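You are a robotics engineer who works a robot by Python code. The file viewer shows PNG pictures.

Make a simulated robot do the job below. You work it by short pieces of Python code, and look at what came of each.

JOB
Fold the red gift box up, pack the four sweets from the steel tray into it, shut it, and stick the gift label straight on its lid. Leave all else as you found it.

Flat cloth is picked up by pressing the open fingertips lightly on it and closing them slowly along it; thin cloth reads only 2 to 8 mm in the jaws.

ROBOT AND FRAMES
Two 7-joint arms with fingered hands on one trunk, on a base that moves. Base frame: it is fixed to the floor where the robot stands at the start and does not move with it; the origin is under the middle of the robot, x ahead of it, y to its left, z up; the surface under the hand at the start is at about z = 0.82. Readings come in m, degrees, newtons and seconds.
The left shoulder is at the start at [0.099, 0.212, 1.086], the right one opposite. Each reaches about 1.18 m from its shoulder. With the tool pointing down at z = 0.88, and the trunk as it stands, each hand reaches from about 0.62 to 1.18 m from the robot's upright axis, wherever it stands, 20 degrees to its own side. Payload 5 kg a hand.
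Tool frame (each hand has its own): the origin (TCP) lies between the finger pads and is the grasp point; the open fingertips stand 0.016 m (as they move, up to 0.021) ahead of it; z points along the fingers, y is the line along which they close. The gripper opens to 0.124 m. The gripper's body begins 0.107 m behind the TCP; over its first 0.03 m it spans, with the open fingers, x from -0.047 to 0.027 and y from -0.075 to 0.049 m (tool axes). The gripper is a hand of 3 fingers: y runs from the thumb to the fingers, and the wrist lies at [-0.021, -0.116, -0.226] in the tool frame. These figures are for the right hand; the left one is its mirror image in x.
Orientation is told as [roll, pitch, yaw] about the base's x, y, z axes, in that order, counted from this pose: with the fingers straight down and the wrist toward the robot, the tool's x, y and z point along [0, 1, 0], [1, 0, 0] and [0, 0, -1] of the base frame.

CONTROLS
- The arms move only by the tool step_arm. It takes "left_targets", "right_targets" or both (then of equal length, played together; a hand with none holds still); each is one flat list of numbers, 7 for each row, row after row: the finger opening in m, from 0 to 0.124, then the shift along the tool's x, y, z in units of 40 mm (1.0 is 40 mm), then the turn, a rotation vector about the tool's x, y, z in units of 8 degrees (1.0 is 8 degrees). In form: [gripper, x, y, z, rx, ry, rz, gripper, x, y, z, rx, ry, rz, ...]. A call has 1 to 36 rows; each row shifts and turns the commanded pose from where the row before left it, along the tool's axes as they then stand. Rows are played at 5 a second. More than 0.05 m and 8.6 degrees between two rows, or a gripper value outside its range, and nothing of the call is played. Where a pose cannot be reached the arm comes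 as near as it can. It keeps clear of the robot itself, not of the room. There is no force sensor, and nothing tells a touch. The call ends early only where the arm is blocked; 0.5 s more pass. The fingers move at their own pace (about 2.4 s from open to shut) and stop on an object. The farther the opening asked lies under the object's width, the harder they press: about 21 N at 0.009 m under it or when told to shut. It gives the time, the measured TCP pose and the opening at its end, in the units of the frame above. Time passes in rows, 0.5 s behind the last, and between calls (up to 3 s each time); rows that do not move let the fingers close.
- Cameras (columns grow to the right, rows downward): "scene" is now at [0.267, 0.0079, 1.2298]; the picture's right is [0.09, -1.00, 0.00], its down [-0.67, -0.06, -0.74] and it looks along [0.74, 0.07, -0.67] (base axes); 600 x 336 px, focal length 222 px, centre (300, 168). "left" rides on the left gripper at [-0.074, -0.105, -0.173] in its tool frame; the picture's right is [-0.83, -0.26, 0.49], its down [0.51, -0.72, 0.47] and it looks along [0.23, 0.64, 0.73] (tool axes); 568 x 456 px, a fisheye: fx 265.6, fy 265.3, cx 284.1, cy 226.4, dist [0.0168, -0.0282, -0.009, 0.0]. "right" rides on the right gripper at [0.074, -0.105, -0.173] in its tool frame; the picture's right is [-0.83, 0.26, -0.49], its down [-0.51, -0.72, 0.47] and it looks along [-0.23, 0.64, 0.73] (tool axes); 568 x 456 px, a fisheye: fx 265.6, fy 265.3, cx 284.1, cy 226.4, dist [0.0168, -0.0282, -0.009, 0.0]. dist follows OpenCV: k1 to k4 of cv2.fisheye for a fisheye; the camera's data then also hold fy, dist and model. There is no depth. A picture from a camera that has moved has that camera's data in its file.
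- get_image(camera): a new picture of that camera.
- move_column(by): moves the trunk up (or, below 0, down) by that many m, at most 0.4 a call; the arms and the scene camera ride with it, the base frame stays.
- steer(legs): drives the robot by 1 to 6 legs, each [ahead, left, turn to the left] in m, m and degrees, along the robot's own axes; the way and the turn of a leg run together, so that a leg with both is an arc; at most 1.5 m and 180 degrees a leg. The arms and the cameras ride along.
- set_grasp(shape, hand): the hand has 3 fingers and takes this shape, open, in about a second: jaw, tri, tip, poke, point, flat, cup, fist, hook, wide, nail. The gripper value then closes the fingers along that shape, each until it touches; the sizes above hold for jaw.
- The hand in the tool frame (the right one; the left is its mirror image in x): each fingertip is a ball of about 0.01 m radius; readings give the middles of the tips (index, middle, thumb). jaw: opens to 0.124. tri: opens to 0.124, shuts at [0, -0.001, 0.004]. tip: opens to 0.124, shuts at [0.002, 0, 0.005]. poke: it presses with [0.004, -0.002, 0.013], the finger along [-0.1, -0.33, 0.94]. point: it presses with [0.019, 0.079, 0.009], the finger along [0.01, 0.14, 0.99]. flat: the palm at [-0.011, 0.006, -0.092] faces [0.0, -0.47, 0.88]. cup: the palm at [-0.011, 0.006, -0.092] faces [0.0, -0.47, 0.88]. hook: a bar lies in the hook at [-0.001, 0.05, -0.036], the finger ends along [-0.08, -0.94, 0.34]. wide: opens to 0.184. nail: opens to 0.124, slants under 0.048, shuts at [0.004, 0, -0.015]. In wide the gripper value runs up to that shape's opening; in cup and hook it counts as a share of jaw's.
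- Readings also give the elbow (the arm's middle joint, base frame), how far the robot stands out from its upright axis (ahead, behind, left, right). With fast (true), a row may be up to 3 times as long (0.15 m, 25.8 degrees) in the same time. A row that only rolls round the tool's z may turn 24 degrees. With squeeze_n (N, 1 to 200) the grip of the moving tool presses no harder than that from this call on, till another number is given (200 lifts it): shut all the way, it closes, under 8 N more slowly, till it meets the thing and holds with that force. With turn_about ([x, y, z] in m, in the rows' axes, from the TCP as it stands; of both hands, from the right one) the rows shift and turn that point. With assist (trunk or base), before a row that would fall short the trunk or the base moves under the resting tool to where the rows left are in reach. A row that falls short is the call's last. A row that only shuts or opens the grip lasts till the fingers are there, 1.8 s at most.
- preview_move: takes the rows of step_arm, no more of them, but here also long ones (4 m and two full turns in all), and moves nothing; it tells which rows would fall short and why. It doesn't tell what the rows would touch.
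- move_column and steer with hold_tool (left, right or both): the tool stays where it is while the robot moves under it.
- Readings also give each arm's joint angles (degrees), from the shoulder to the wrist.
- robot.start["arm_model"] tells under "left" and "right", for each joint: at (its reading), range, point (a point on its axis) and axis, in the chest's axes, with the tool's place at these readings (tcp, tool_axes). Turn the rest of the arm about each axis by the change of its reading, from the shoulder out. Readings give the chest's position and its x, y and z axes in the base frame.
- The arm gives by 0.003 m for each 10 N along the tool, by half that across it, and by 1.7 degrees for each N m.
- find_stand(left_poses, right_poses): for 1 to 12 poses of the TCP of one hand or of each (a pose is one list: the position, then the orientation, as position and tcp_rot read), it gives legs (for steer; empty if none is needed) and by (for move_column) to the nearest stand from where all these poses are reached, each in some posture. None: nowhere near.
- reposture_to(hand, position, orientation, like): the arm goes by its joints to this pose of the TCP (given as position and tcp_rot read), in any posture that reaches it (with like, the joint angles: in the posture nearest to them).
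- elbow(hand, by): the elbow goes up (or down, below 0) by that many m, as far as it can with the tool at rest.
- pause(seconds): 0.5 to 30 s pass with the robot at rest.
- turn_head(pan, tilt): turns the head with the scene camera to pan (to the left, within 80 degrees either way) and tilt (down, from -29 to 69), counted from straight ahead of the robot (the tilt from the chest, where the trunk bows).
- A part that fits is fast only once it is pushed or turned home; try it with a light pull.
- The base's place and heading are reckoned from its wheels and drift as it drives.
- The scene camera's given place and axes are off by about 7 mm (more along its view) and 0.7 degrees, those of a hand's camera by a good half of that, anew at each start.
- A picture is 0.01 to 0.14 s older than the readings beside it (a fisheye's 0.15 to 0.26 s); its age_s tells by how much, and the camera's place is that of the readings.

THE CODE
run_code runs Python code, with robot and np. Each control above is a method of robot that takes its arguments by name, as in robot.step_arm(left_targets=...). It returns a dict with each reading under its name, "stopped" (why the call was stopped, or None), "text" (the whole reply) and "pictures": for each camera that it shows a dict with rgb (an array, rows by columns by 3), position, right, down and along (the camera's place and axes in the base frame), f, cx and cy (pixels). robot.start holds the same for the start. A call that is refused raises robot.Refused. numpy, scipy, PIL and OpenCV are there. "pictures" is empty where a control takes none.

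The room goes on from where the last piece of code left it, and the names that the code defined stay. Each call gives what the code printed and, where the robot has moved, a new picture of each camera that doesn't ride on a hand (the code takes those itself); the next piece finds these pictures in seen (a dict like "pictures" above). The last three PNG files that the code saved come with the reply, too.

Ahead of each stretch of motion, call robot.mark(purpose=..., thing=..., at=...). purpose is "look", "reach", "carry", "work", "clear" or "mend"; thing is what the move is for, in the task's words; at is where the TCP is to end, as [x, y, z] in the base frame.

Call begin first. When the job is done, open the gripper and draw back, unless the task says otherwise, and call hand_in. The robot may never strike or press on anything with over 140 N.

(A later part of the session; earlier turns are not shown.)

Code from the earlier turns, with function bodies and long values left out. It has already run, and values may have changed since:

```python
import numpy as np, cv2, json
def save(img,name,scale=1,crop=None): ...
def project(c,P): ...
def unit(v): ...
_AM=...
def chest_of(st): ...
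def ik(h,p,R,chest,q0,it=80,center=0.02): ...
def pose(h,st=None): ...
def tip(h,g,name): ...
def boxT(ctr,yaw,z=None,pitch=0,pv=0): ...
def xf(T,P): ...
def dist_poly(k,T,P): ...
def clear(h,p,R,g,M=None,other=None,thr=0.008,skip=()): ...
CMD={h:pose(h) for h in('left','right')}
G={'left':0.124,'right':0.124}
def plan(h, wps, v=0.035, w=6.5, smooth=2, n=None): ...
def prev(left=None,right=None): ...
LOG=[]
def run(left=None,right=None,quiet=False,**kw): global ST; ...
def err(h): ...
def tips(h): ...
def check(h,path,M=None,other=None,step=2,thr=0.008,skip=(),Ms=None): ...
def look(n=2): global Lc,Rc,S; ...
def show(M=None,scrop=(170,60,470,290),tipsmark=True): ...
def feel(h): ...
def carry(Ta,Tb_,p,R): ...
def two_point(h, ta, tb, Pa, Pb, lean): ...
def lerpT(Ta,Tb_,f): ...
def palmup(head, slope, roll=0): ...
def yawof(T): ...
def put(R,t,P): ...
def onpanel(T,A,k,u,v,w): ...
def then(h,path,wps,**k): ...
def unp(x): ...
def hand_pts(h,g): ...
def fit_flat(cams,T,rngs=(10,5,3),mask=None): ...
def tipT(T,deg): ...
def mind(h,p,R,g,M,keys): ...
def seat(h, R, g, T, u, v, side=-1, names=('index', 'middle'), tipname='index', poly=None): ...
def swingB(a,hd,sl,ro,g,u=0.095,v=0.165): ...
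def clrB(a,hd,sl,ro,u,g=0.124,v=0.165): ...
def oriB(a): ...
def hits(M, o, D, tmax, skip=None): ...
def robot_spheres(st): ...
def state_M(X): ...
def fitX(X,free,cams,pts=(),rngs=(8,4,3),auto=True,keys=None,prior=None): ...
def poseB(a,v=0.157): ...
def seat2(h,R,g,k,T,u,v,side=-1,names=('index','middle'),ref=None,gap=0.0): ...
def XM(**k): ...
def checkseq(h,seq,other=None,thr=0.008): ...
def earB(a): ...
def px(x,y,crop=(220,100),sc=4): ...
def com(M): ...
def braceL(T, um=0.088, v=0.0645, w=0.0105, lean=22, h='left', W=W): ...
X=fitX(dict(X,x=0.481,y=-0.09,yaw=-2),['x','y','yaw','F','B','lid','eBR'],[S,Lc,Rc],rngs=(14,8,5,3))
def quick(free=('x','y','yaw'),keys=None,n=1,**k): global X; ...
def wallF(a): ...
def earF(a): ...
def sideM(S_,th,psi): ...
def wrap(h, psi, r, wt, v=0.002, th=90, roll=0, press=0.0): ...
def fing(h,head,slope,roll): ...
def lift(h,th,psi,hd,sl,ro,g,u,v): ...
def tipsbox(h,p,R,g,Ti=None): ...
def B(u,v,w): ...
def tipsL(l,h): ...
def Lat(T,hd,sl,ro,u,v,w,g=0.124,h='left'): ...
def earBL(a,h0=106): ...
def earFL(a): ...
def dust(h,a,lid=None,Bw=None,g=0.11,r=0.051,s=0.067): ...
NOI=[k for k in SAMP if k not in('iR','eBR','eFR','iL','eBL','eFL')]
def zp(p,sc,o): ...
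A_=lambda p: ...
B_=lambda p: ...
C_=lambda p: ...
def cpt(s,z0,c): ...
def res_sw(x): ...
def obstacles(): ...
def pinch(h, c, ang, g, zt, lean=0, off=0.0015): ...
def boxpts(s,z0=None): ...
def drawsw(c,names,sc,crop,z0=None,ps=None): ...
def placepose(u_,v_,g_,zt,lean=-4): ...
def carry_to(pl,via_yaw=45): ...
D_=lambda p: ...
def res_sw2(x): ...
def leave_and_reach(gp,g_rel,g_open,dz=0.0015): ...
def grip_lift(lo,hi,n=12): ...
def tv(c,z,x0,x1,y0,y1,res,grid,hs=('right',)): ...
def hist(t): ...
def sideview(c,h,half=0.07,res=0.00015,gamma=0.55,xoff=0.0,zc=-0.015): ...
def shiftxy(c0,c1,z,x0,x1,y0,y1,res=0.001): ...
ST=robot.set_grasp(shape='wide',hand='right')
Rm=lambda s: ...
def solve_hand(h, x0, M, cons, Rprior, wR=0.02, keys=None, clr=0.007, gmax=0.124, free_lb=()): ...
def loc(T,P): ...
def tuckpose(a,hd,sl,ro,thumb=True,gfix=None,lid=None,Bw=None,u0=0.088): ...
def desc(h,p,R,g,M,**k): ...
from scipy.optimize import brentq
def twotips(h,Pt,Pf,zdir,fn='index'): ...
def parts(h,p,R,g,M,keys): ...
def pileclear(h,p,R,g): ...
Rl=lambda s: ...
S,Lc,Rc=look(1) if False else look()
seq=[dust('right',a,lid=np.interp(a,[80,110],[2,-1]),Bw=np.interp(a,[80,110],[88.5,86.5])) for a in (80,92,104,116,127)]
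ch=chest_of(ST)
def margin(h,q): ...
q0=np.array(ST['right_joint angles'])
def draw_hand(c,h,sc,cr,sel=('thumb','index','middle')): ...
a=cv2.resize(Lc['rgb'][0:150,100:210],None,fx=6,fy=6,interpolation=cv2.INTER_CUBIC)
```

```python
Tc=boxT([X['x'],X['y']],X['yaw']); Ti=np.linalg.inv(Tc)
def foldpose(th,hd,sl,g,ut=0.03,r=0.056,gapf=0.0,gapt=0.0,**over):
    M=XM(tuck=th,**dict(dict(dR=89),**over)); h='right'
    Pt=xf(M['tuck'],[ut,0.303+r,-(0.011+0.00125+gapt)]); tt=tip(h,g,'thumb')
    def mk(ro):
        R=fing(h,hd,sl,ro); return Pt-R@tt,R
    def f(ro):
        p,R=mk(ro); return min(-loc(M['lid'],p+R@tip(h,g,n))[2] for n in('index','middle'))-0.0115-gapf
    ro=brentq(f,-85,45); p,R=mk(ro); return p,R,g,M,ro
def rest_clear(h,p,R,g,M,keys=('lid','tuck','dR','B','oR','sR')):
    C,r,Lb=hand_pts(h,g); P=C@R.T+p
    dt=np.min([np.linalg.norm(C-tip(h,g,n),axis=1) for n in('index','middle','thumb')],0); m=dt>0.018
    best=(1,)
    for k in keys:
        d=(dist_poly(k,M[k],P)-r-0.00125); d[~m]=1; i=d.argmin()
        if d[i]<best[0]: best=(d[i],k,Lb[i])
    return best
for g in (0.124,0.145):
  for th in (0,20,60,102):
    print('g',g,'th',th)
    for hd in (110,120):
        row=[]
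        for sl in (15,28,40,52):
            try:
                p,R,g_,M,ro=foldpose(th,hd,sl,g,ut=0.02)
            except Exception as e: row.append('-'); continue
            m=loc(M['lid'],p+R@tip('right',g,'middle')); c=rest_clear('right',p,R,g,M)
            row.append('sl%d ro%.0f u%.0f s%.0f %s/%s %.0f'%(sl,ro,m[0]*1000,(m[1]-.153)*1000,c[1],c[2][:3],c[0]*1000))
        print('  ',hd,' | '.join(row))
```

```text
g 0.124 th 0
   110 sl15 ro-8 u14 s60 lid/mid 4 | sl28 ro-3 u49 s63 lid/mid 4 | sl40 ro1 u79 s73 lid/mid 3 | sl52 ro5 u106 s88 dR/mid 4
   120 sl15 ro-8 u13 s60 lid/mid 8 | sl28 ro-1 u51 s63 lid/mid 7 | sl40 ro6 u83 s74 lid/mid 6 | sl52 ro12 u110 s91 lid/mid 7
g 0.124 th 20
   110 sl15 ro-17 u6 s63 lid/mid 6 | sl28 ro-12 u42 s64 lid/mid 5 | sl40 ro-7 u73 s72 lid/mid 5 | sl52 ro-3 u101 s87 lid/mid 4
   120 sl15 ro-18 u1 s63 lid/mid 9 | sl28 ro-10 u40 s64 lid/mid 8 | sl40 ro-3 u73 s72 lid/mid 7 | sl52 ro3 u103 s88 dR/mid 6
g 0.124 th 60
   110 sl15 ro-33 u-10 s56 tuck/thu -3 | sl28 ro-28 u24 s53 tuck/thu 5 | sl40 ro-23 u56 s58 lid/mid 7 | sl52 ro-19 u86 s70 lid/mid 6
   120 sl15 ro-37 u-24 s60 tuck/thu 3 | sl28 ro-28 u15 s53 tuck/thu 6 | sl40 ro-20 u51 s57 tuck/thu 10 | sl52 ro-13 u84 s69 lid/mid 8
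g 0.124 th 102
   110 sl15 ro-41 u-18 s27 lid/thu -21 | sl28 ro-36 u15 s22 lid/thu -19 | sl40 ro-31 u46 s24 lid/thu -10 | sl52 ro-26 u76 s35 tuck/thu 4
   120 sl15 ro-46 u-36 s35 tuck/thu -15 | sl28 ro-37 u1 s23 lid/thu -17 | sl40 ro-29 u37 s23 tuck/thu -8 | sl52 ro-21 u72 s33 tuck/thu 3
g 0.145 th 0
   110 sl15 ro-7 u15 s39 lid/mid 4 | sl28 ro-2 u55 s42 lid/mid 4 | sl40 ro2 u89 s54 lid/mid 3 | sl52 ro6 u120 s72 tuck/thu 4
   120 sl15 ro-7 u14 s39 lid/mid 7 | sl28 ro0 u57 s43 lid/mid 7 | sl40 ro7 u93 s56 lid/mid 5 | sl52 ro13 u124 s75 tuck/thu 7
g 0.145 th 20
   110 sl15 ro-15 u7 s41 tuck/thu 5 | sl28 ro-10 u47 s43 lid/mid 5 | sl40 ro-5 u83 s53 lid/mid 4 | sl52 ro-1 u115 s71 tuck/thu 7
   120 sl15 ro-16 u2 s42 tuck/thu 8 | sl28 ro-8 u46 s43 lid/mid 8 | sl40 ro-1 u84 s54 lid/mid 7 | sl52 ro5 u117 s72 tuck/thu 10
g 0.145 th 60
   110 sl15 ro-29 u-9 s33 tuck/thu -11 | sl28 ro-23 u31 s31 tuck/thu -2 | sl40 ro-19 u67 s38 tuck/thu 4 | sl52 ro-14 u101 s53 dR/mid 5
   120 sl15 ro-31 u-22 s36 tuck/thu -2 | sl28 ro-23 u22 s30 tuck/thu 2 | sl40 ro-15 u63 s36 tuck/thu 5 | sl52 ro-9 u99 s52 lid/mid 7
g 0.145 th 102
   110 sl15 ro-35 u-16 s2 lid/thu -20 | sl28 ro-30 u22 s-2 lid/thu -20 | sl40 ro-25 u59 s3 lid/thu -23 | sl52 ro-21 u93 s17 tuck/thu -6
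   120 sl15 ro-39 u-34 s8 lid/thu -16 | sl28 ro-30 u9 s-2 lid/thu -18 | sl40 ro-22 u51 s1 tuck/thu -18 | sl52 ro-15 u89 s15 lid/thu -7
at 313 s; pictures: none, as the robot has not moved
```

```python
wp=[(p,R,g) for (p,R),g,M in seq]
pa=plan('right',[(wp[0][0]+Tc[:3,0]*0.006,wp[0][1],0.11)],v=0.02,smooth=1)
pa+=then('right',pa,wp[1:],v=0.011,smooth=2)
pa+=[pa[-1]]
back=[wp[2],(wp[0][0]+Tc[:3,0]*0.01,wp[0][1],0.11),Lat(Tc,95,16,-62,0.185,0.07,0.15,0.11,'right')]
pb=then('right',pa,back,v=0.022,smooth=2)
check('right',pb,XM(dR=89),step=1)
robot.mark(purpose='work',thing='right dust flap of the lid',at=wp[-1][0].tolist())
run(right=pa); look(1); print(np.array(tipsbox('right',*pose('right'),0.11)))
Tc=quick(('x','y','yaw','dR'),keys=NOI,dR=125)
robot.mark(purpose='reach',thing='back of the lid and tuck flap',at=back[-1][0].tolist())
run(right=pb)
Tc=quick(('x','y','yaw','dR','lid'),keys=NOI,n=2,dR=88)
show(XM(),scrop=(170,50,470,250))
```

```text
right 0 ['dR/index2:-10']
  right 1 ['dR/indextip:-10']
  right 2 ['dR/indextip:5']
right 9 rows; end q [ 86.  58. -35.  98. 120. -66.  60.] elbow [ 0.2  -0.69  0.93]
left t 315.2 p [0.5869, -0.086, 0.8248] err mm [-1.3  1.5  8.6] deg [-0.  -0.2  0.3] w 0.1624 q [104, 42, -70, 116, 68, -60, -17] el [0.33, 0.42, 0.96]
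right t 315.2 p [0.5777, -0.189, 0.9767] err mm [2.4 0.4 1. ] deg [ 0.4 -0.2 -0.4] w 0.1096 q [105, 70, -76, 120, 115, -12, 51] el [0.16, -0.73, 1.02]
[[ 95.  42. 160.]
 [ 99.  41. 136.]
 [103. -89. 159.]]
{'x': 0.5996, 'y': -0.0854, 'yaw': 1.1, 'F': 86.0, 'B': 88.5, 'lid': 2.4, 'eBR': 90.0, 'eFR': 90.0, 'oR': 90.1, 'rR': 180.0, 'eBL': 90.0, 'eFL': 90.0, 'oL': 90.0, 'rL': 180.0, 'dL': 95.3, 'tuck': 0.0, 'dR': 120.0} med 0.24 {'base': 74, 'F': 97, 'lid': 16, 'tuck': 64, 'oR': 38, 'sR': 15, 'dR': 15, 'oL': 13, 'B': 1, 'sL': 5, 'dL': 23}
left t 317.4 p [0.587, -0.0859, 0.8247] err mm [-1.2  1.6  8.5] deg [-0.  -0.2  0.3] w 0.1624 q [104, 42, -70, 116, 68, -60, -17] el [0.33, 0.42, 0.96]
right t 317.4 p [0.6183, -0.2907, 0.9998] err mm [ 1.8 -0.5  2.4] deg [ 0.2  0.1 -0.1] w 0.1085 q [104, 65, -63, 97, 135, -55, 51] el [0.19, -0.72, 1.02]
{'x': 0.5995, 'y': -0.0858, 'yaw': 0.9, 'F': 86.0, 'B': 88.5, 'lid': -0.2, 'eBR': 90.0, 'eFR': 90.0, 'oR': 90.1, 'rR': 180.0, 'eBL': 90.0, 'eFL': 90.0, 'oL': 90.0, 'rL': 180.0, 'dL': 95.3, 'tuck': 0.0, 'dR': 91.7} med 0.16 {'base': 61, 'F': 87, 'lid': 22, 'tuck': 85, 'oR': 41, 'sR': 27, 'dR': 55, 'oL': 14, 'sL': 7, 'B': 1, 'dL': 29}
at 317 s; pictures: scene, s.png, l.png, r.png
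```

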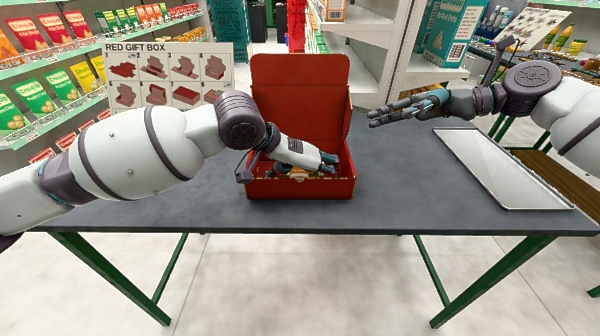

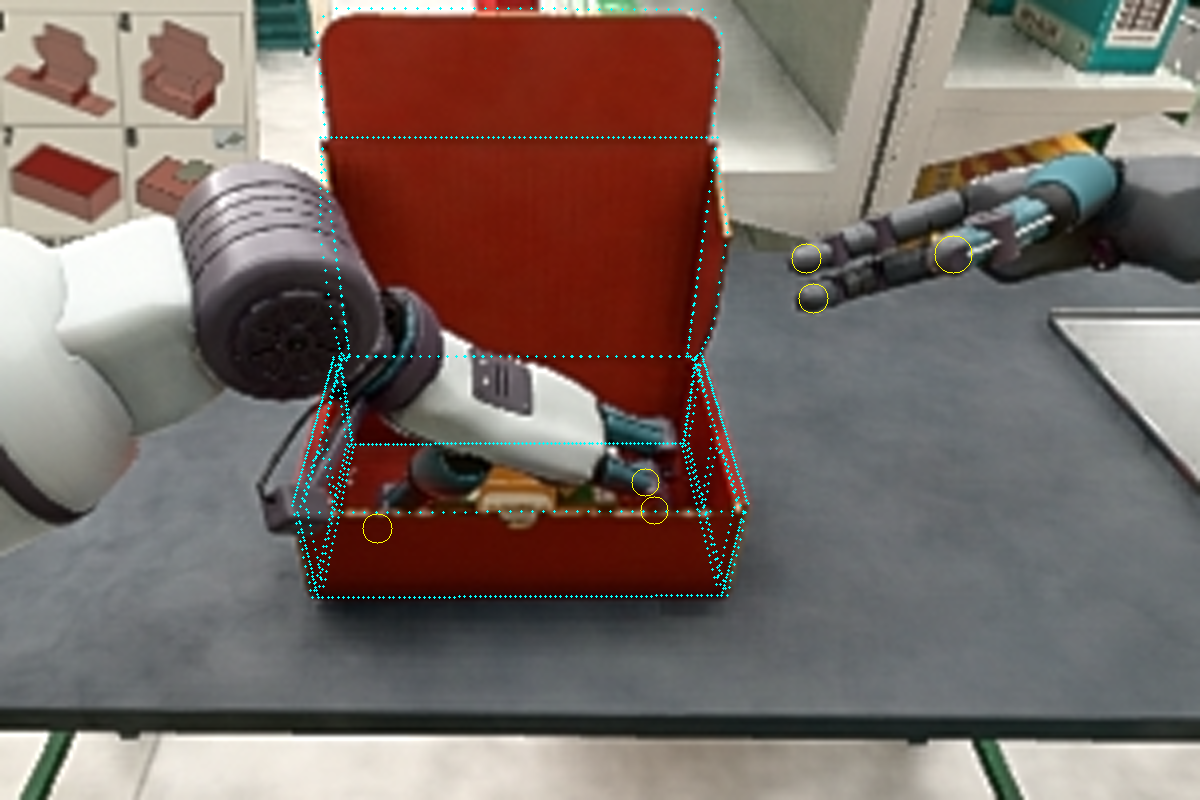

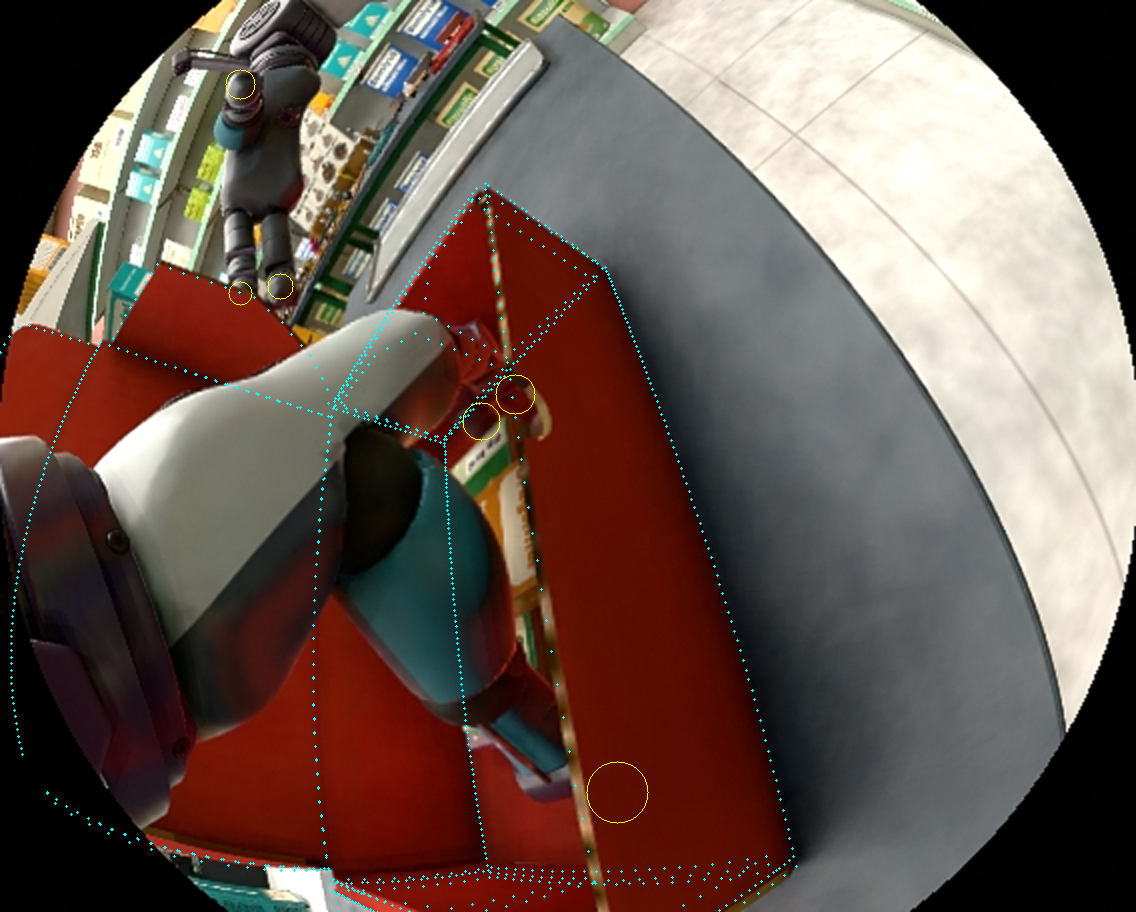

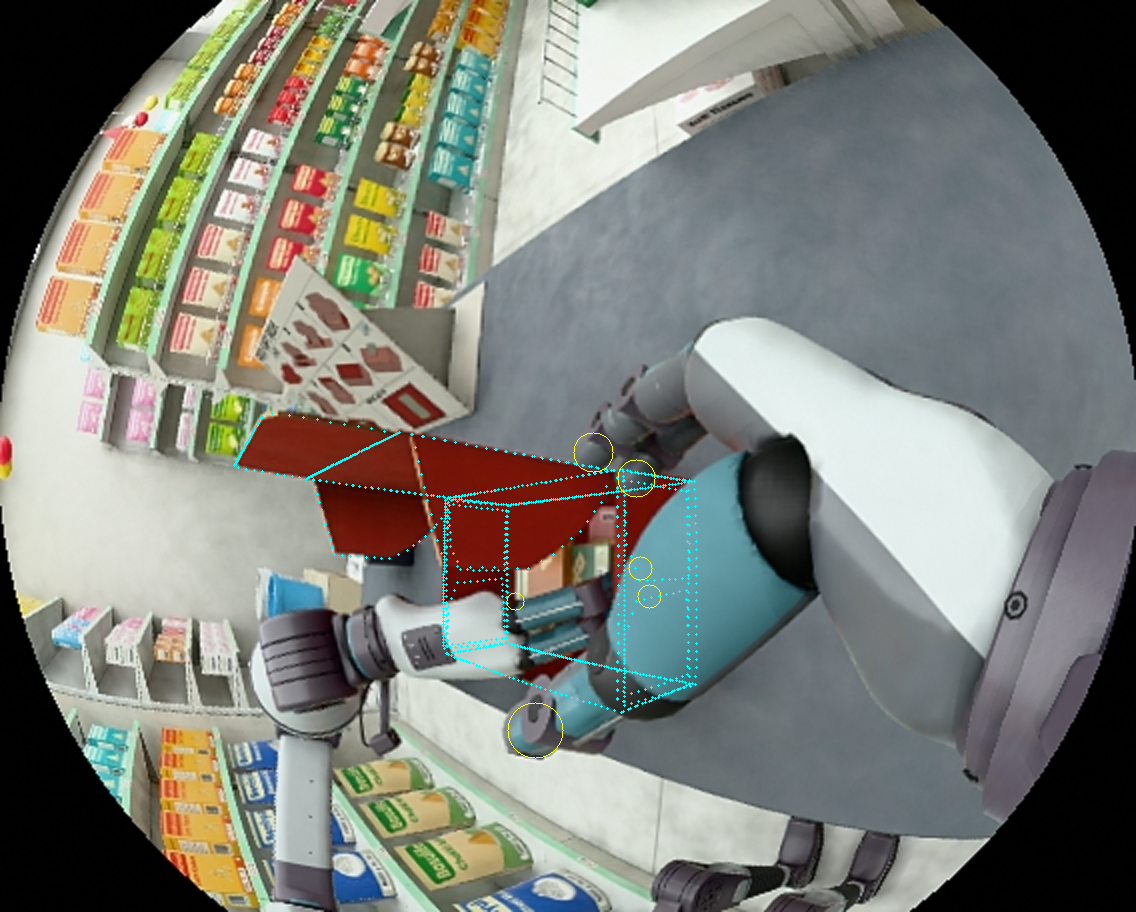

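```python
Ti=np.linalg.inv(Tc); eu,ev=Tc[:3,0],Tc[:3,1]; ew=np.array([0,0,1.])
def lpair(Pc,pitch,d=0.092):
    # left thumb and middle tips on a line along u, centred on Pc; fingers point forward, pitched down
    z=ev*np.cos(np.radians(pitch))-ew*np.sin(np.radians(pitch))
    return twotips('left',Pc-eu*d/2,Pc+eu*d/2,z,'middle')
M=XM()
for s in (0.11,0.115,0.12):
  for pit in (0,4):
    a=lpair(xf(M['lid'],[0.03,0.153+s,0.0145]),pit)
    print(s,pit,round(a[2],3),tipsbox('left',*a),parts('left',*a,XM(tuck=105),['tuck']),clear('left',*a,M,thr=0.02))
TH=[0,10,20,35,50,65,80,92,102]; SL=[26,26,27,31,37,44,50,54,57]; GF=[0,0,0,0,0,0,0,0.002,0.004]; UT=np.interp(TH,[0,20,102],[0.03,0.03,0.012])
FS=[]
for th,sl,gf,ut in zip(TH,SL,GF,UT):
    p,R,g,M,ro=foldpose(th,115,sl,0.124,ut=ut,r=0.055,gapf=gf,dR=X['dR']); FS.append(((p,R),g,M))
    c=rest_clear('right',p,R,g,M); print(th,round(ro),p.round(3),tipsbox('right',p,R,g),c)
a=lpair(xf(XM()['lid'],[0.03,0.153+0.115,0.0145]),3)
checkseq('right',FS,other=[a],thr=-0.002)
```

```text
0.11 0 0.07 [[71.0, 68.0, 163.0], [76.0, 68.0, 187.0], [-16.0, 68.0, 187.0]] {'index': (np.float64(0.03597370253278671), 'tuck', 'index6'), 'middle': (np.float64(0.007354386742172579), 'tuck', 'middle6'), 'thumb': (np.float64(0.007581659431231514), 'tuck', 'thumb6'), 'rest': (np.float64(0.038440567873422093), 'tuck', 'palm'), 'mt': (np.float64(0.0236341568975763), 'tuck', 'middletip')} ['lid/indextip:3', 'dR/middle5:10']
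0.11 4 0.07 [[71.0, 67.0, 163.0], [76.0, 68.0, 187.0], [-16.0, 68.0, 187.0]] {'index': (np.float64(0.03218011243526893), 'tuck', 'index6'), 'middle': (np.float64(0.003409601409621683), 'tuck', 'middle6'), 'thumb': (np.float64(0.0037228545961464432), 'tuck', 'thumb6'), 'rest': (np.float64(0.036263658514003635), 'tuck', 'palm'), 'mt': (np.float64(0.0236341568975763), 'tuck', 'middletip')} ['lid/middletip:4', 'dR/middle5:10']
0.115 0 0.07 [[71.0, 68.0, 168.0], [76.0, 68.0, 192.0], [-16.0, 68.0, 192.0]] {'index': (np.float64(0.03099711788248253), 'tuck', 'index6'), 'middle': (np.float64(0.0026508389261279937), 'tuck', 'middle6'), 'thumb': (np.float64(0.002668275262180009), 'tuck', 'thumb6'), 'rest': (np.float64(0.03743822111964829), 'tuck', 'palm'), 'mt': (np.float64(0.018804527766130882), 'tuck', 'middletip')} ['lid/indextip:3', 'dR/middle5:10']
0.115 4 0.07 [[71.0, 67.0, 168.0], [76.0, 68.0, 192.0], [-16.0, 68.0, 192.0]] {'index': (np.float64(0.02723366733535336), 'tuck', 'index6'), 'middle': (np.float64(-0.0011496908690494772), 'tuck', 'middle6'), 'thumb': (np.float64(-0.0011504943650449118), 'tuck', 'thumb6'), 'rest': (np.float64(0.035924787189358195), 'tuck', 'palm'), 'mt': (np.float64(0.018804527766130882), 'tuck', 'middletip')} ['lid/middletip:4', 'dR/middle5:10']
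0.12 0 0.07 [[71.0, 69.0, 173.0], [76.0, 68.0, 197.0], [-16.0, 68.0, 197.0]] {'index': (np.float64(0.026026391896145168), 'tuck', 'index6'), 'middle': (np.float64(-0.0021297496817920024), 'tuck', 'middle5'), 'thumb': (np.float64(-0.0021822558183111932), 'tuck', 'thumb6'), 'rest': (np.float64(0.03688936356099043), 'tuck', 'palm'), 'mt': (np.float64(0.013974898634685422), 'tuck', 'middletip')} ['lid/indextip:3', 'dR/middle5:10']
0.12 4 0.07 [[71.0, 67.0, 173.0], [76.0, 68.0, 197.0], [-16.0, 68.0, 197.0]] {'index': (np.float64(0.02230195973443852), 'tuck', 'index6'), 'middle': (np.float64(-0.005331961119535464), 'tuck', 'middle5'), 'thumb': (np.float64(-0.005897714416437949), 'tuck', 'thumb6'), 'rest': (np.float64(0.03606378887047142), 'tuck', 'palm'), 'mt': (np.float64(0.013974898634685422), 'tuck', 'middletip')} ['lid/middletip:4', 'dR/middle5:10']
0 0 [ 0.703 -0.127  1.031] [[48.0, 115.0, 138.0], [57.0, 92.0, 137.0], [30.0, 97.0, 281.0]] (np.float64(0.005097404218276779), 'lid', 'middle2')
10 -4 [ 0.698 -0.125  1.032] [[43.0, 114.0, 141.0], [53.0, 92.0, 138.0], [30.0, 88.0, 282.0]] (np.float64(0.005839797231251561), 'lid', 'middle2')
20 -8 [ 0.693 -0.124  1.033] [[41.0, 114.0, 142.0], [51.0, 92.0, 139.0], [30.0, 78.0, 282.0]] (np.float64(0.006514903118956907), 'lid', 'middle2')
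35 -13 [ 0.686 -0.122  1.032] [[40.0, 113.0, 143.0], [52.0, 92.0, 138.0], [27.0, 63.0, 279.0]] (np.float64(0.007276485718557568), 'lid', 'middle2')
50 -16 [ 0.679 -0.123  1.028] [[45.0, 112.0, 143.0], [58.0, 92.0, 136.0], [23.0, 50.0, 272.0]] (np.float64(0.007696170982665449), 'lid', 'middle2')
65 -18 [ 0.673 -0.126  1.022] [[53.0, 111.0, 140.0], [67.0, 92.0, 134.0], [20.0, 40.0, 262.0]] (np.float64(0.007748168315834914), 'lid', 'middle2')
80 -19 [ 0.669 -0.127  1.013] [[59.0, 110.0, 135.0], [74.0, 92.0, 129.0], [17.0, 32.0, 249.0]] (np.float64(0.007601116968126363), 'lid', 'middle2')
92 -20 [ 0.668 -0.127  1.005] [[62.0, 112.0, 130.0], [77.0, 94.0, 124.0], [14.0, 28.0, 238.0]] (np.float64(0.008170755090818781), 'tuck', 'thumb3')
102 -20 [ 0.668 -0.127  0.998] [[64.0, 113.0, 125.0], [80.0, 96.0, 119.0], [12.0, 27.0, 228.0]] (np.float64(0.00674882356028996), 'tuck', 'thumb3')
  right 0 ['otherhand/middle1:22']
  right 1 ['otherhand/middle1:22']
  right 2 ['otherhand/middle1:22']
  right 3 ['otherhand/middle1:22']
  right 4 ['otherhand/middle1:22']
  right 5 ['otherhand/middletip:23']
  right 6 ['otherhand/middletip:26']
  right 7 ['otherhand/middletip:32']
  right 8 ['otherhand/thumbtip:23']
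right 9 rows; end q [130.  36. -79.  86. 101. -91.  98.] elbow [ 0.38 -0.55  1.12]
at 317 s; pictures: none, as the robot has not moved
```

```python
M=XM()
def anvil(pit,adv,s=0.12,M=None):
    M=M or XM(); p,R,g=lpair(xf(M['lid'],[0.03,0.153+s,0.0145]),pit); n=M['lid'][:3,2]
    d=min(loc(M['lid'],p+R@tip('left',g,k))[2] for k in('index','middle','thumb'))
    return p+n*(0.0145-d-adv),R,round(g,3)
p0,R0=CMD['left']
w2=lpair(B(0.018,-0.012,0.115),62); w3=lpair(B(0.03,0.022,0.18),22); w4=anvil(5,-0.012)
pl=plan('left',[(p0+[0,0,0.03],R0,G['left']),(p0+[0,0,0.062],R0,0.15),(w2[0],w2[1],0.11),(w3[0],w3[1],0.07),w4],v=0.03,w=6.5,smooth=3)
check('left',pl,M,step=1)
print([round(pileclear('left',*a)*1000) for a in pl[:8]])
(pf,Rf),g,_=FS[0]
wa=Lat(Tc,104,22,-28,0.185,0.125,0.145,0.124,'right')
pr=plan('right',[wa,(pf+ev*0.03+eu*0.07,Rf,0.124),(pf+ev*0.012,Rf,0.124)],v=0.03,w=6.5,smooth=3,n=len(pl))
check('right',pr,M,other=pl,step=1,thr=0.015)
prev(pl,pr)
```

```text
left 0 ['table/indextip:5', 'base/indextip:3']
left 17 rows; end q [102.  40. -65. 127.  19. -52. -36.] elbow [0.33 0.41 0.94]
[4, 11, 21, 33, 44, 57, 68, 77]
  right 15 ['lid/middletip:15']
  right 16 ['lid/middletip:13', 'tuck/thumbtip:13']
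right 17 rows; end q [122.  30. -68.  64. 121. -98. 105.] elbow [ 0.4  -0.51  1.07]
['every row is in reach', 'left fingertips at the last pose, as now bent (base frame): [[0.64, -0.201, 0.99], [0.644, -0.204, 1.012], [0.643, -0.021, 1.028]]', 'right fingertips at the last pose, as now bent (base frame): [[0.728, -0.128, 0.967], [0.705, -0.139, 0.966], [0.71, -0.114, 1.096]]']
at 317 s; pictures: scene
```

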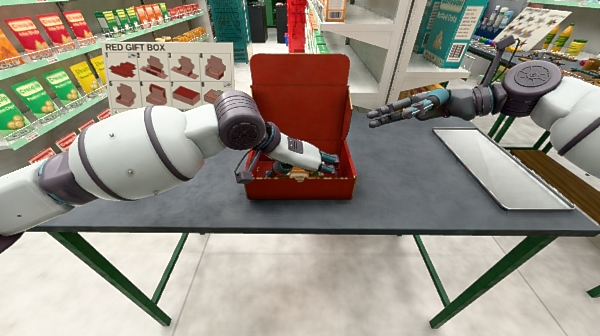

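```python
robot.mark(purpose='reach',thing='lid and its tuck flap',at=pr[-1][0].tolist())
run(pl,pr)
Tc=quick(('x','y','yaw','lid','tuck','dL','dR'),keys=NOI,n=2)
show(XM(),scrop=(170,30,470,230))
for h in('left','right'): print(h,(loc(XM()['lid'],tips(h))*1000).round(1).tolist())
```

```text
left t 322.0 p [0.6515, -0.1131, 1.0081] err mm [ 0.4  0.8 -2.5] deg [-0.3  0.2  0.1] w 0.0694 q [105, 41, -69, 127, 18, -51, -32] el [0.34, 0.42, 0.96]
right t 322.0 p [0.7178, -0.1282, 1.0309] err mm [ 2.5 -1.3  0.3] deg [ 0.  -0.1  0. ] w 0.1236 q [128, 32, -80, 64, 130, -93, 102] el [0.4, -0.52, 1.11]
{'x': 0.5996, 'y': -0.0857, 'yaw': 1.1, 'F': 86.0, 'B': 88.5, 'lid': 2.5, 'eBR': 90.0, 'eFR': 90.0, 'oR': 90.1, 'rR': 180.0, 'eBL': 90.0, 'eFL': 90.0, 'oL': 90.0, 'rL': 180.0, 'dL': 97.9, 'tuck': -5.0, 'dR': 92.6} med 0.22 {'base': 69, 'F': 77, 'lid': 40, 'tuck': 90, 'oR': 53, 'sR': 40, 'dR': 21, 'oL': 18, 'B': 27, 'sL': 4, 'dL': 33}
left [[70.8, 247.6, 24.1], [75.5, 272.1, 20.6], [-17.6, 271.8, 20.1]]
right [[47.7, 219.0, -49.8], [58.1, 215.8, -27.6], [31.7, 356.4, -36.3]]
at 322 s; pictures: scene, s.png, l.png, r.png
```

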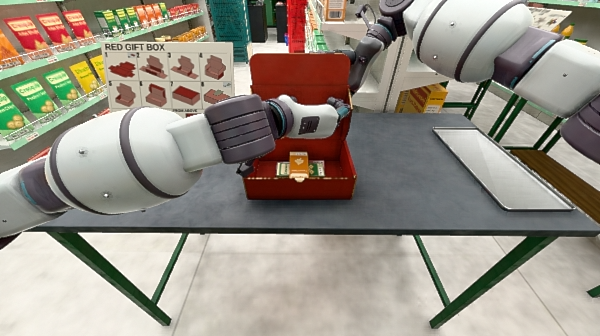

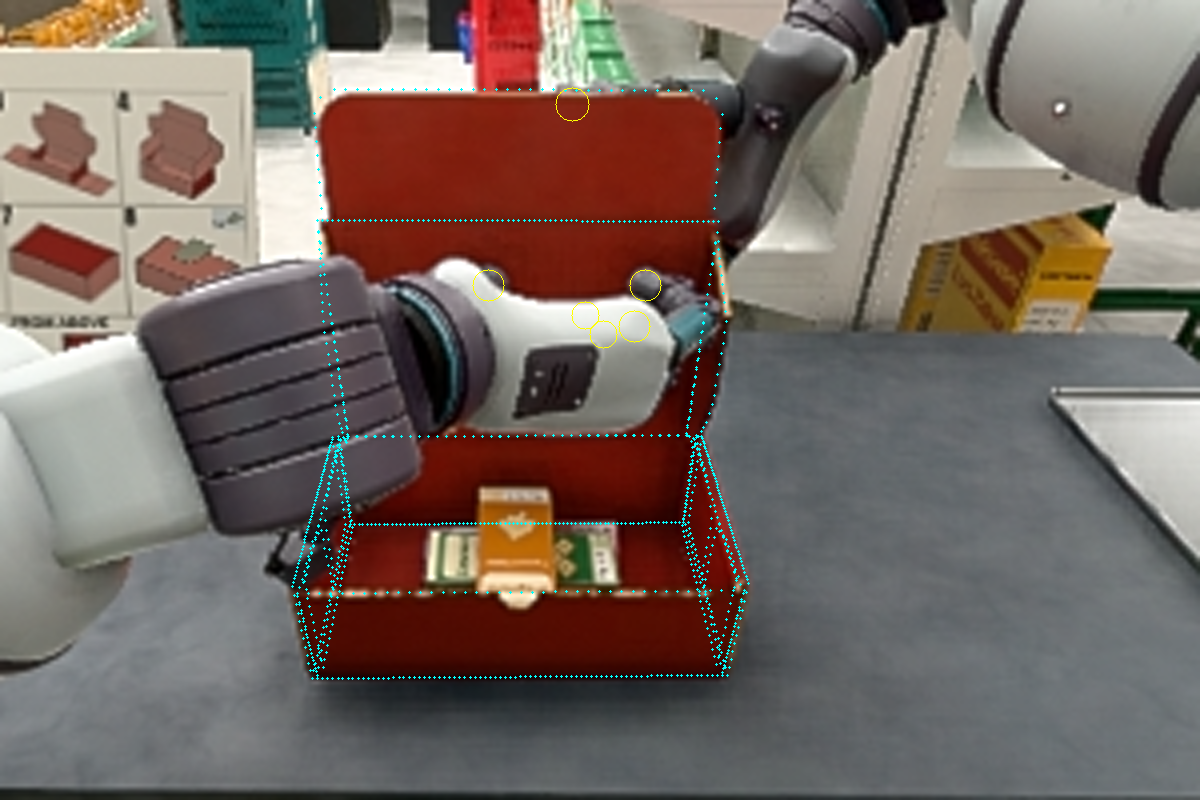

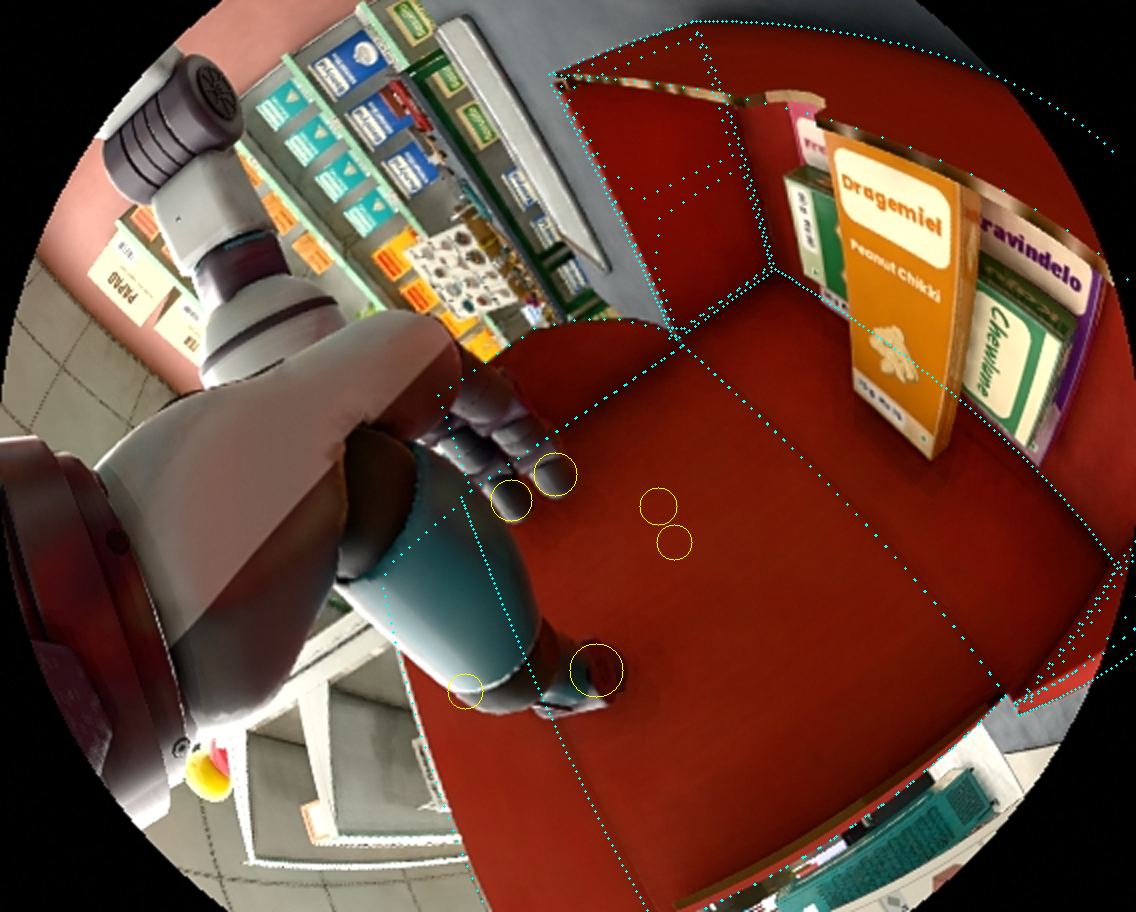

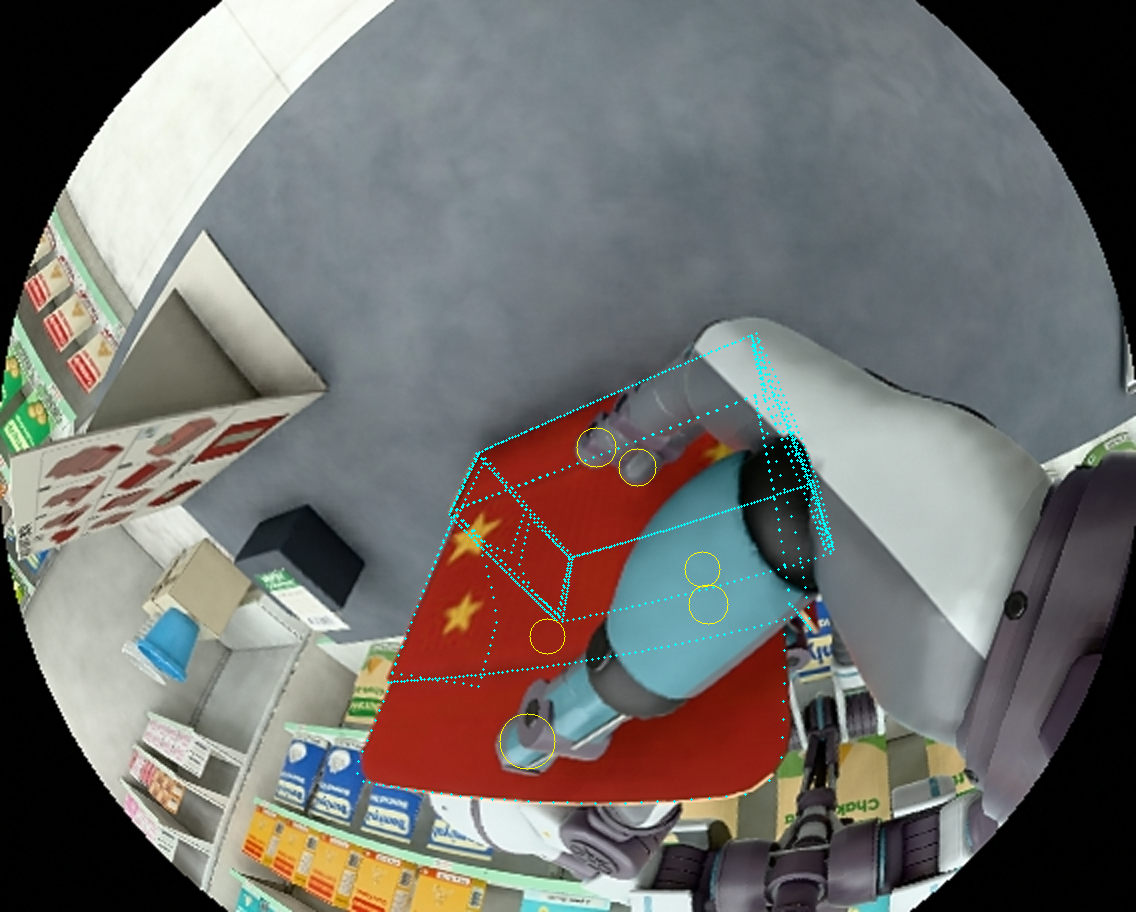

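```python
X=fitX(dict(X,tuck=0,lid=1),['x','y','yaw','lid'],[S,Lc,Rc],rngs=(6,3),keys=NOI)
Tc=boxT([X['x'],X['y']],X['yaw']); Ti=np.linalg.inv(Tc); eu,ev=Tc[:3,0],Tc[:3,1]
oL=-err('left')[0]/1000*0.8; oR=-err('right')[0]/1000*0.8
def foldR(th,**over):
    p,R,g,M,ro=foldpose(th,115,np.interp(th,TH,SL),0.124,ut=np.interp(th,TH,UT),r=0.055,gapf=np.interp(th,TH,GF),dR=X['dR'],**over); return p+oR,R,g
def foldL(th):
    p,R,g=anvil(np.interp(th,[50,102],[5,-5]),np.interp(th,[0,20,50,102],[0,0.003,0.002,0.0])); return p+oL,R,g
ths=[0,5,11,18,26,34,42,50]
pl=plan('left',[foldL(0)],n=3,smooth=1)[:-1]+[foldL(t) for t in ths]
pr=plan('right',[foldR(0)],n=3,smooth=1)[:-1]+[foldR(t) for t in ths]
prev(pl,pr)
robot.mark(purpose='work',thing='tuck flap of the lid',at=foldR(102)[0].tolist())
run(pl,pr)
X0f=dict(X)
Tc=quick(('x','y','yaw','lid','tuck'),keys=NOI,n=2,tuck=48)
show(XM(),scrop=(170,30,470,230))
M=XM()
for h in('left','right'): print(h,(loc(M['lid'],tips(h))*1000).round(1).tolist())
print((loc(M['tuck'],tips('right')[2])*1000).round(1))
```

```text
{'x': 0.5995, 'y': -0.0859, 'yaw': 1.2, 'F': 86.0, 'B': 88.5, 'lid': 1.6, 'eBR': 90.0, 'eFR': 90.0, 'oR': 90.1, 'rR': 180.0, 'eBL': 90.0, 'eFL': 90.0, 'oL': 90.0, 'rL': 180.0, 'dL': 97.9, 'tuck': 0.0, 'dR': 92.6} med 0.21 {'base': 69, 'F': 77, 'lid': 40, 'tuck': 90, 'oR': 53, 'sR': 40, 'dR': 22, 'oL': 18, 'B': 27, 'sL': 4, 'dL': 36}
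['every row is in reach', 'left fingertips at the last pose, as now bent (base frame): [[0.665, -0.155, 0.996], [0.667, -0.16, 1.02], [0.665, -0.068, 1.019]]', 'right fingertips at the last pose, as now bent (base frame): [[0.707, -0.122, 0.968], [0.69, -0.137, 0.958], [0.645, -0.107, 1.092]]']
left t 324.5 p [0.6575, -0.1121, 1.0104] err mm [-3.7  2.1 -1.5] deg [-0.2 -0.1 -0.1] w 0.0698 q [105, 41, -69, 126, 17, -50, -33] el [0.34, 0.42, 0.97]
right t 324.5 p [0.6772, -0.1215, 1.0283] err mm [ 4. -1.  1.] deg [ 0.9  0.3 -0.2] w 0.1234 q [129, 37, -80, 78, 120, -85, 92] el [0.38, -0.55, 1.12]
{'x': 0.6146, 'y': -0.0845, 'yaw': 1.3, 'F': 86.0, 'B': 88.5, 'lid': 9.9, 'eBR': 90.0, 'eFR': 90.0, 'oR': 90.1, 'rR': 180.0, 'eBL': 90.0, 'eFL': 90.0, 'oL': 90.0, 'rL': 180.0, 'dL': 97.9, 'tuck': 31.3, 'dR': 92.6} med 0.26 {'base': 71, 'F': 77, 'tuck': 78, 'oR': 52, 'sR': 39, 'dR': 22, 'oL': 13, 'B': 26, 'lid': 37, 'sL': 4, 'dL': 31}
left [[70.9, 253.4, 20.3], [73.7, 276.3, 13.3], [-16.8, 276.0, 14.4]]
right [[40.6, 221.4, -24.4], [54.1, 213.8, -8.4], [25.7, 354.4, 19.1]]
[ 25.7 356.8 -10.3]
at 325 s; pictures: scene, s.png, l.png, r.png
```

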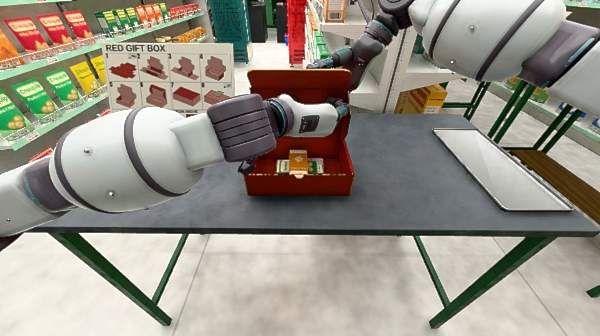

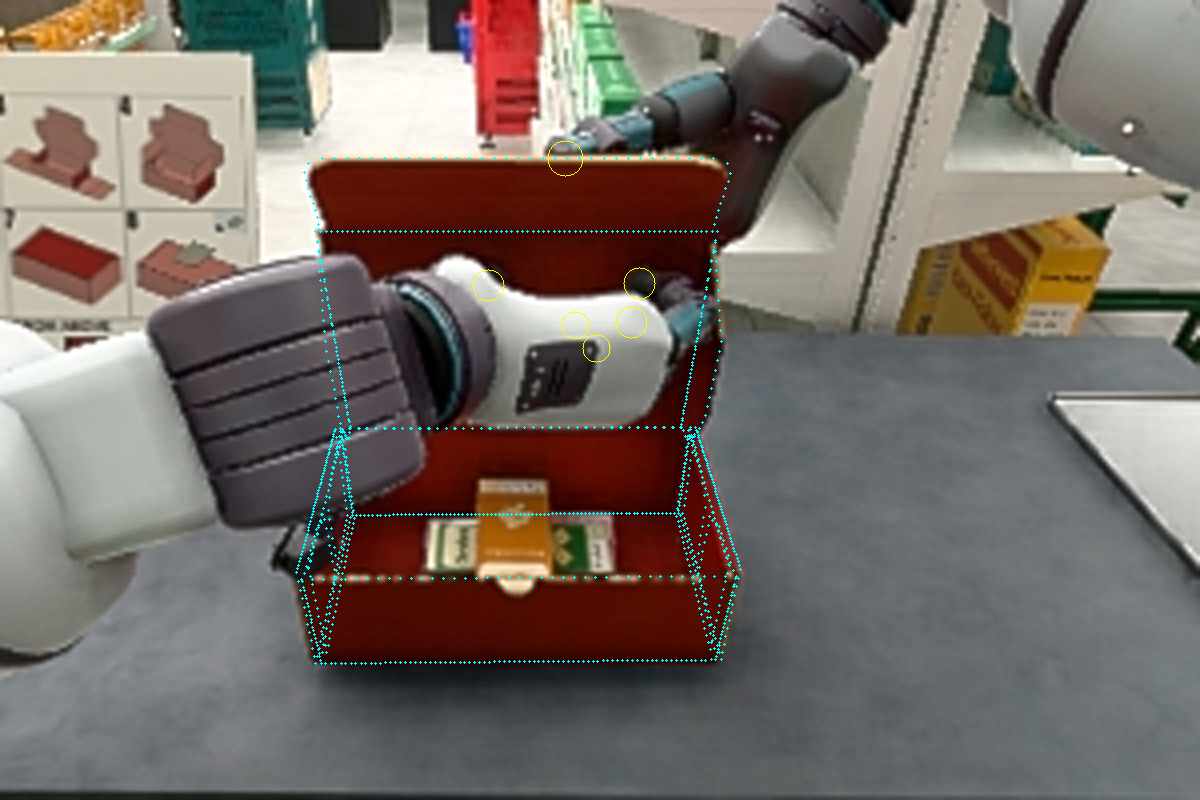

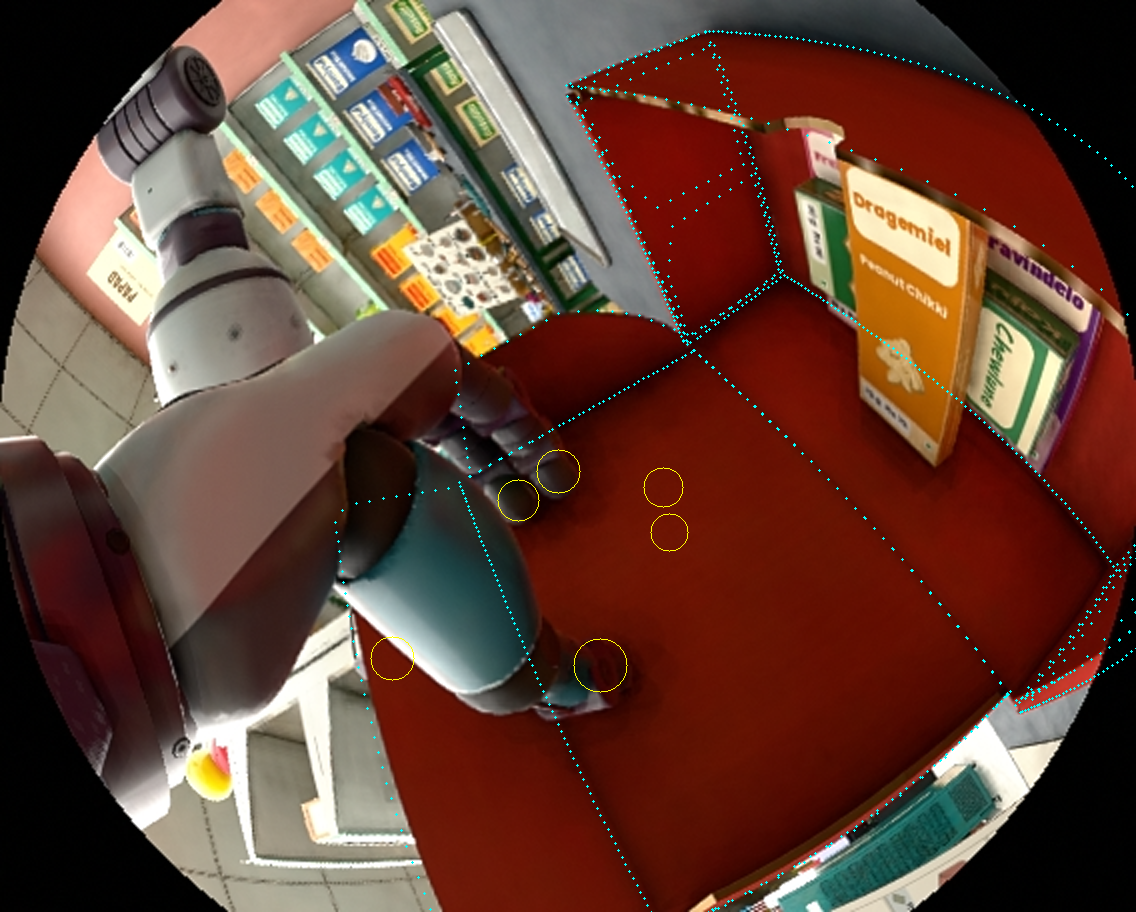

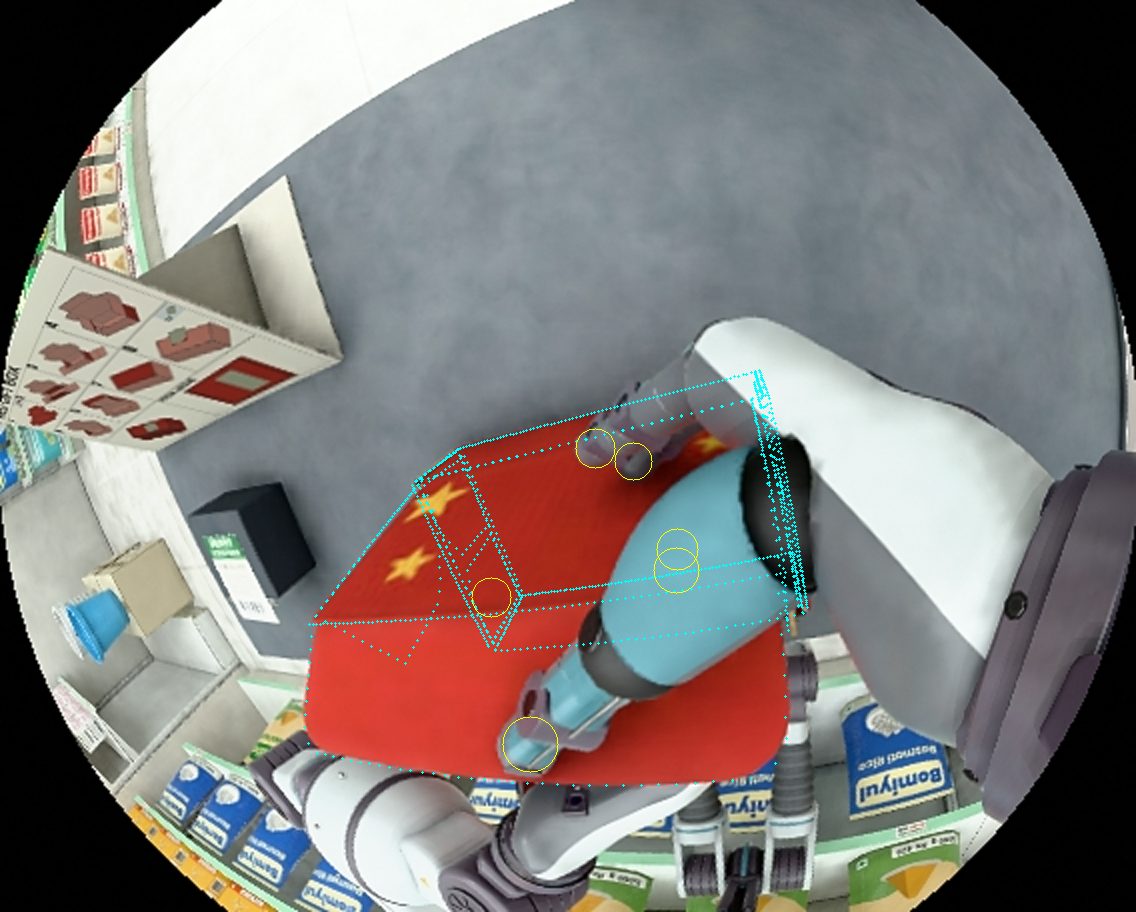

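```python
Ti=np.linalg.inv(Tc); eu,ev=Tc[:3,0],Tc[:3,1]; M=XM()
p,R=CMD['right']; p=p-oR
print('cmd thumb in flap',(loc(M['tuck'],p+R@tip('right',.124,'thumb'))*1000).round(1),'middle in lid',(loc(M['lid'],p+R@tip('right',.124,'middle'))*1000).round(1))
p,R=CMD['left']; p=p-oL
print('cmd left',[(loc(M['lid'],p+R@tip('left',.07,k))*1000).round(1) for k in('index','middle','thumb')])
print(np.array(ST['right_fingertips'])*1000, np.array(ST['left_fingertips'])*1000)
def foldR2(th):
    a=lambda v:np.interp(th,[31,50,65,80,92,102],v)
    p,R,g,M,ro=foldpose(th,113,a([37,42,47,52,56,58]),0.124,ut=a([0.026,0.022,0.02,0.017,0.014,0.012]),r=0.055,gapf=a([-.009,-.007,-.005,-.002,0,.002]),gapt=a([-.004,-.003,-.0025,-.002,-.002,-.002]),dR=X['dR']); return p+oR,R,g
def foldL2(th):
    p,R,g=anvil(np.interp(th,[31,50,102],[5,3,-13]),np.interp(th,[31,60,102],[0.005,0.004,0.002]),s=np.interp(th,[31,102],[0.123,0.12])); return p+oL,R,g
for th in (31,50,65,80,92,102):
    a=foldR2(th); b=foldL2(th); M=XM(tuck=th)
    print(th,(a[0]-CMD['right'][0]).round(4),(b[0]-CMD['left'][0]).round(4),rest_clear('right',*a,M),clear('left',b[0]-oL,b[1],b[2],M,thr=0.015))
```

```text
cmd thumb in flap [ 24.5 356.3  -8.2] middle in lid [ 56.3 212.8  -5. ]
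cmd left [array([ 72.4, 252.7,  15. ]), array([ 77. , 275.8,  10. ]), array([-14.9, 275.7,   9.9])]
[[  8.3  67.    4.8]
 [-13.4  72.1   4.2]
 [ -0.8 -73.4   1.6]] [[ -9.4  44.5   4.2]
 [ 14.6  43.3   5.8]
 [ -0.9 -45.9   3.1]]
31 [-0.0016 -0.0029  0.0013] [0.0004 0.0011 0.0003] (np.float64(-0.00339505566074448), 'lid', 'middle2') ['lid/middletip:-1', 'dR/middle5:13']
50 [-0.0076 -0.     -0.0054] [ 0.0001  0.0011 -0.0007] (np.float64(-0.0003135001759797431), 'lid', 'middle2') ['lid/middletip:-1', 'dR/middle5:12']
65 [-0.0106 -0.0002 -0.0131] [ 0.0003  0.0011 -0.0018] (np.float64(0.002294895932657936), 'lid', 'middle2') ['lid/middletip:-0', 'dR/middle5:10']
80 [-0.0114  0.0005 -0.0224] [ 0.0003  0.0011 -0.0028] (np.float64(0.0057014514720643015), 'lid', 'middle2') ['lid/middletip:1', 'dR/middle5:9']
92 [-0.0108  0.0008 -0.0311] [-0.0008  0.001  -0.0038] (np.float64(0.0047995386347777355), 'tuck', 'thumb3') ['lid/indextip:1', 'tuck/middle6:12', 'dR/middle5:9']
102 [-0.009   0.0017 -0.0392] [-0.002   0.001  -0.0046] (np.float64(0.0028049878042990346), 'tuck', 'thumb3') ['F/cam:13', 'lid/indextip:2', 'tuck/middle5:4', 'dR/middle5:9']
at 325 s; pictures: none, as the robot has not moved
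```

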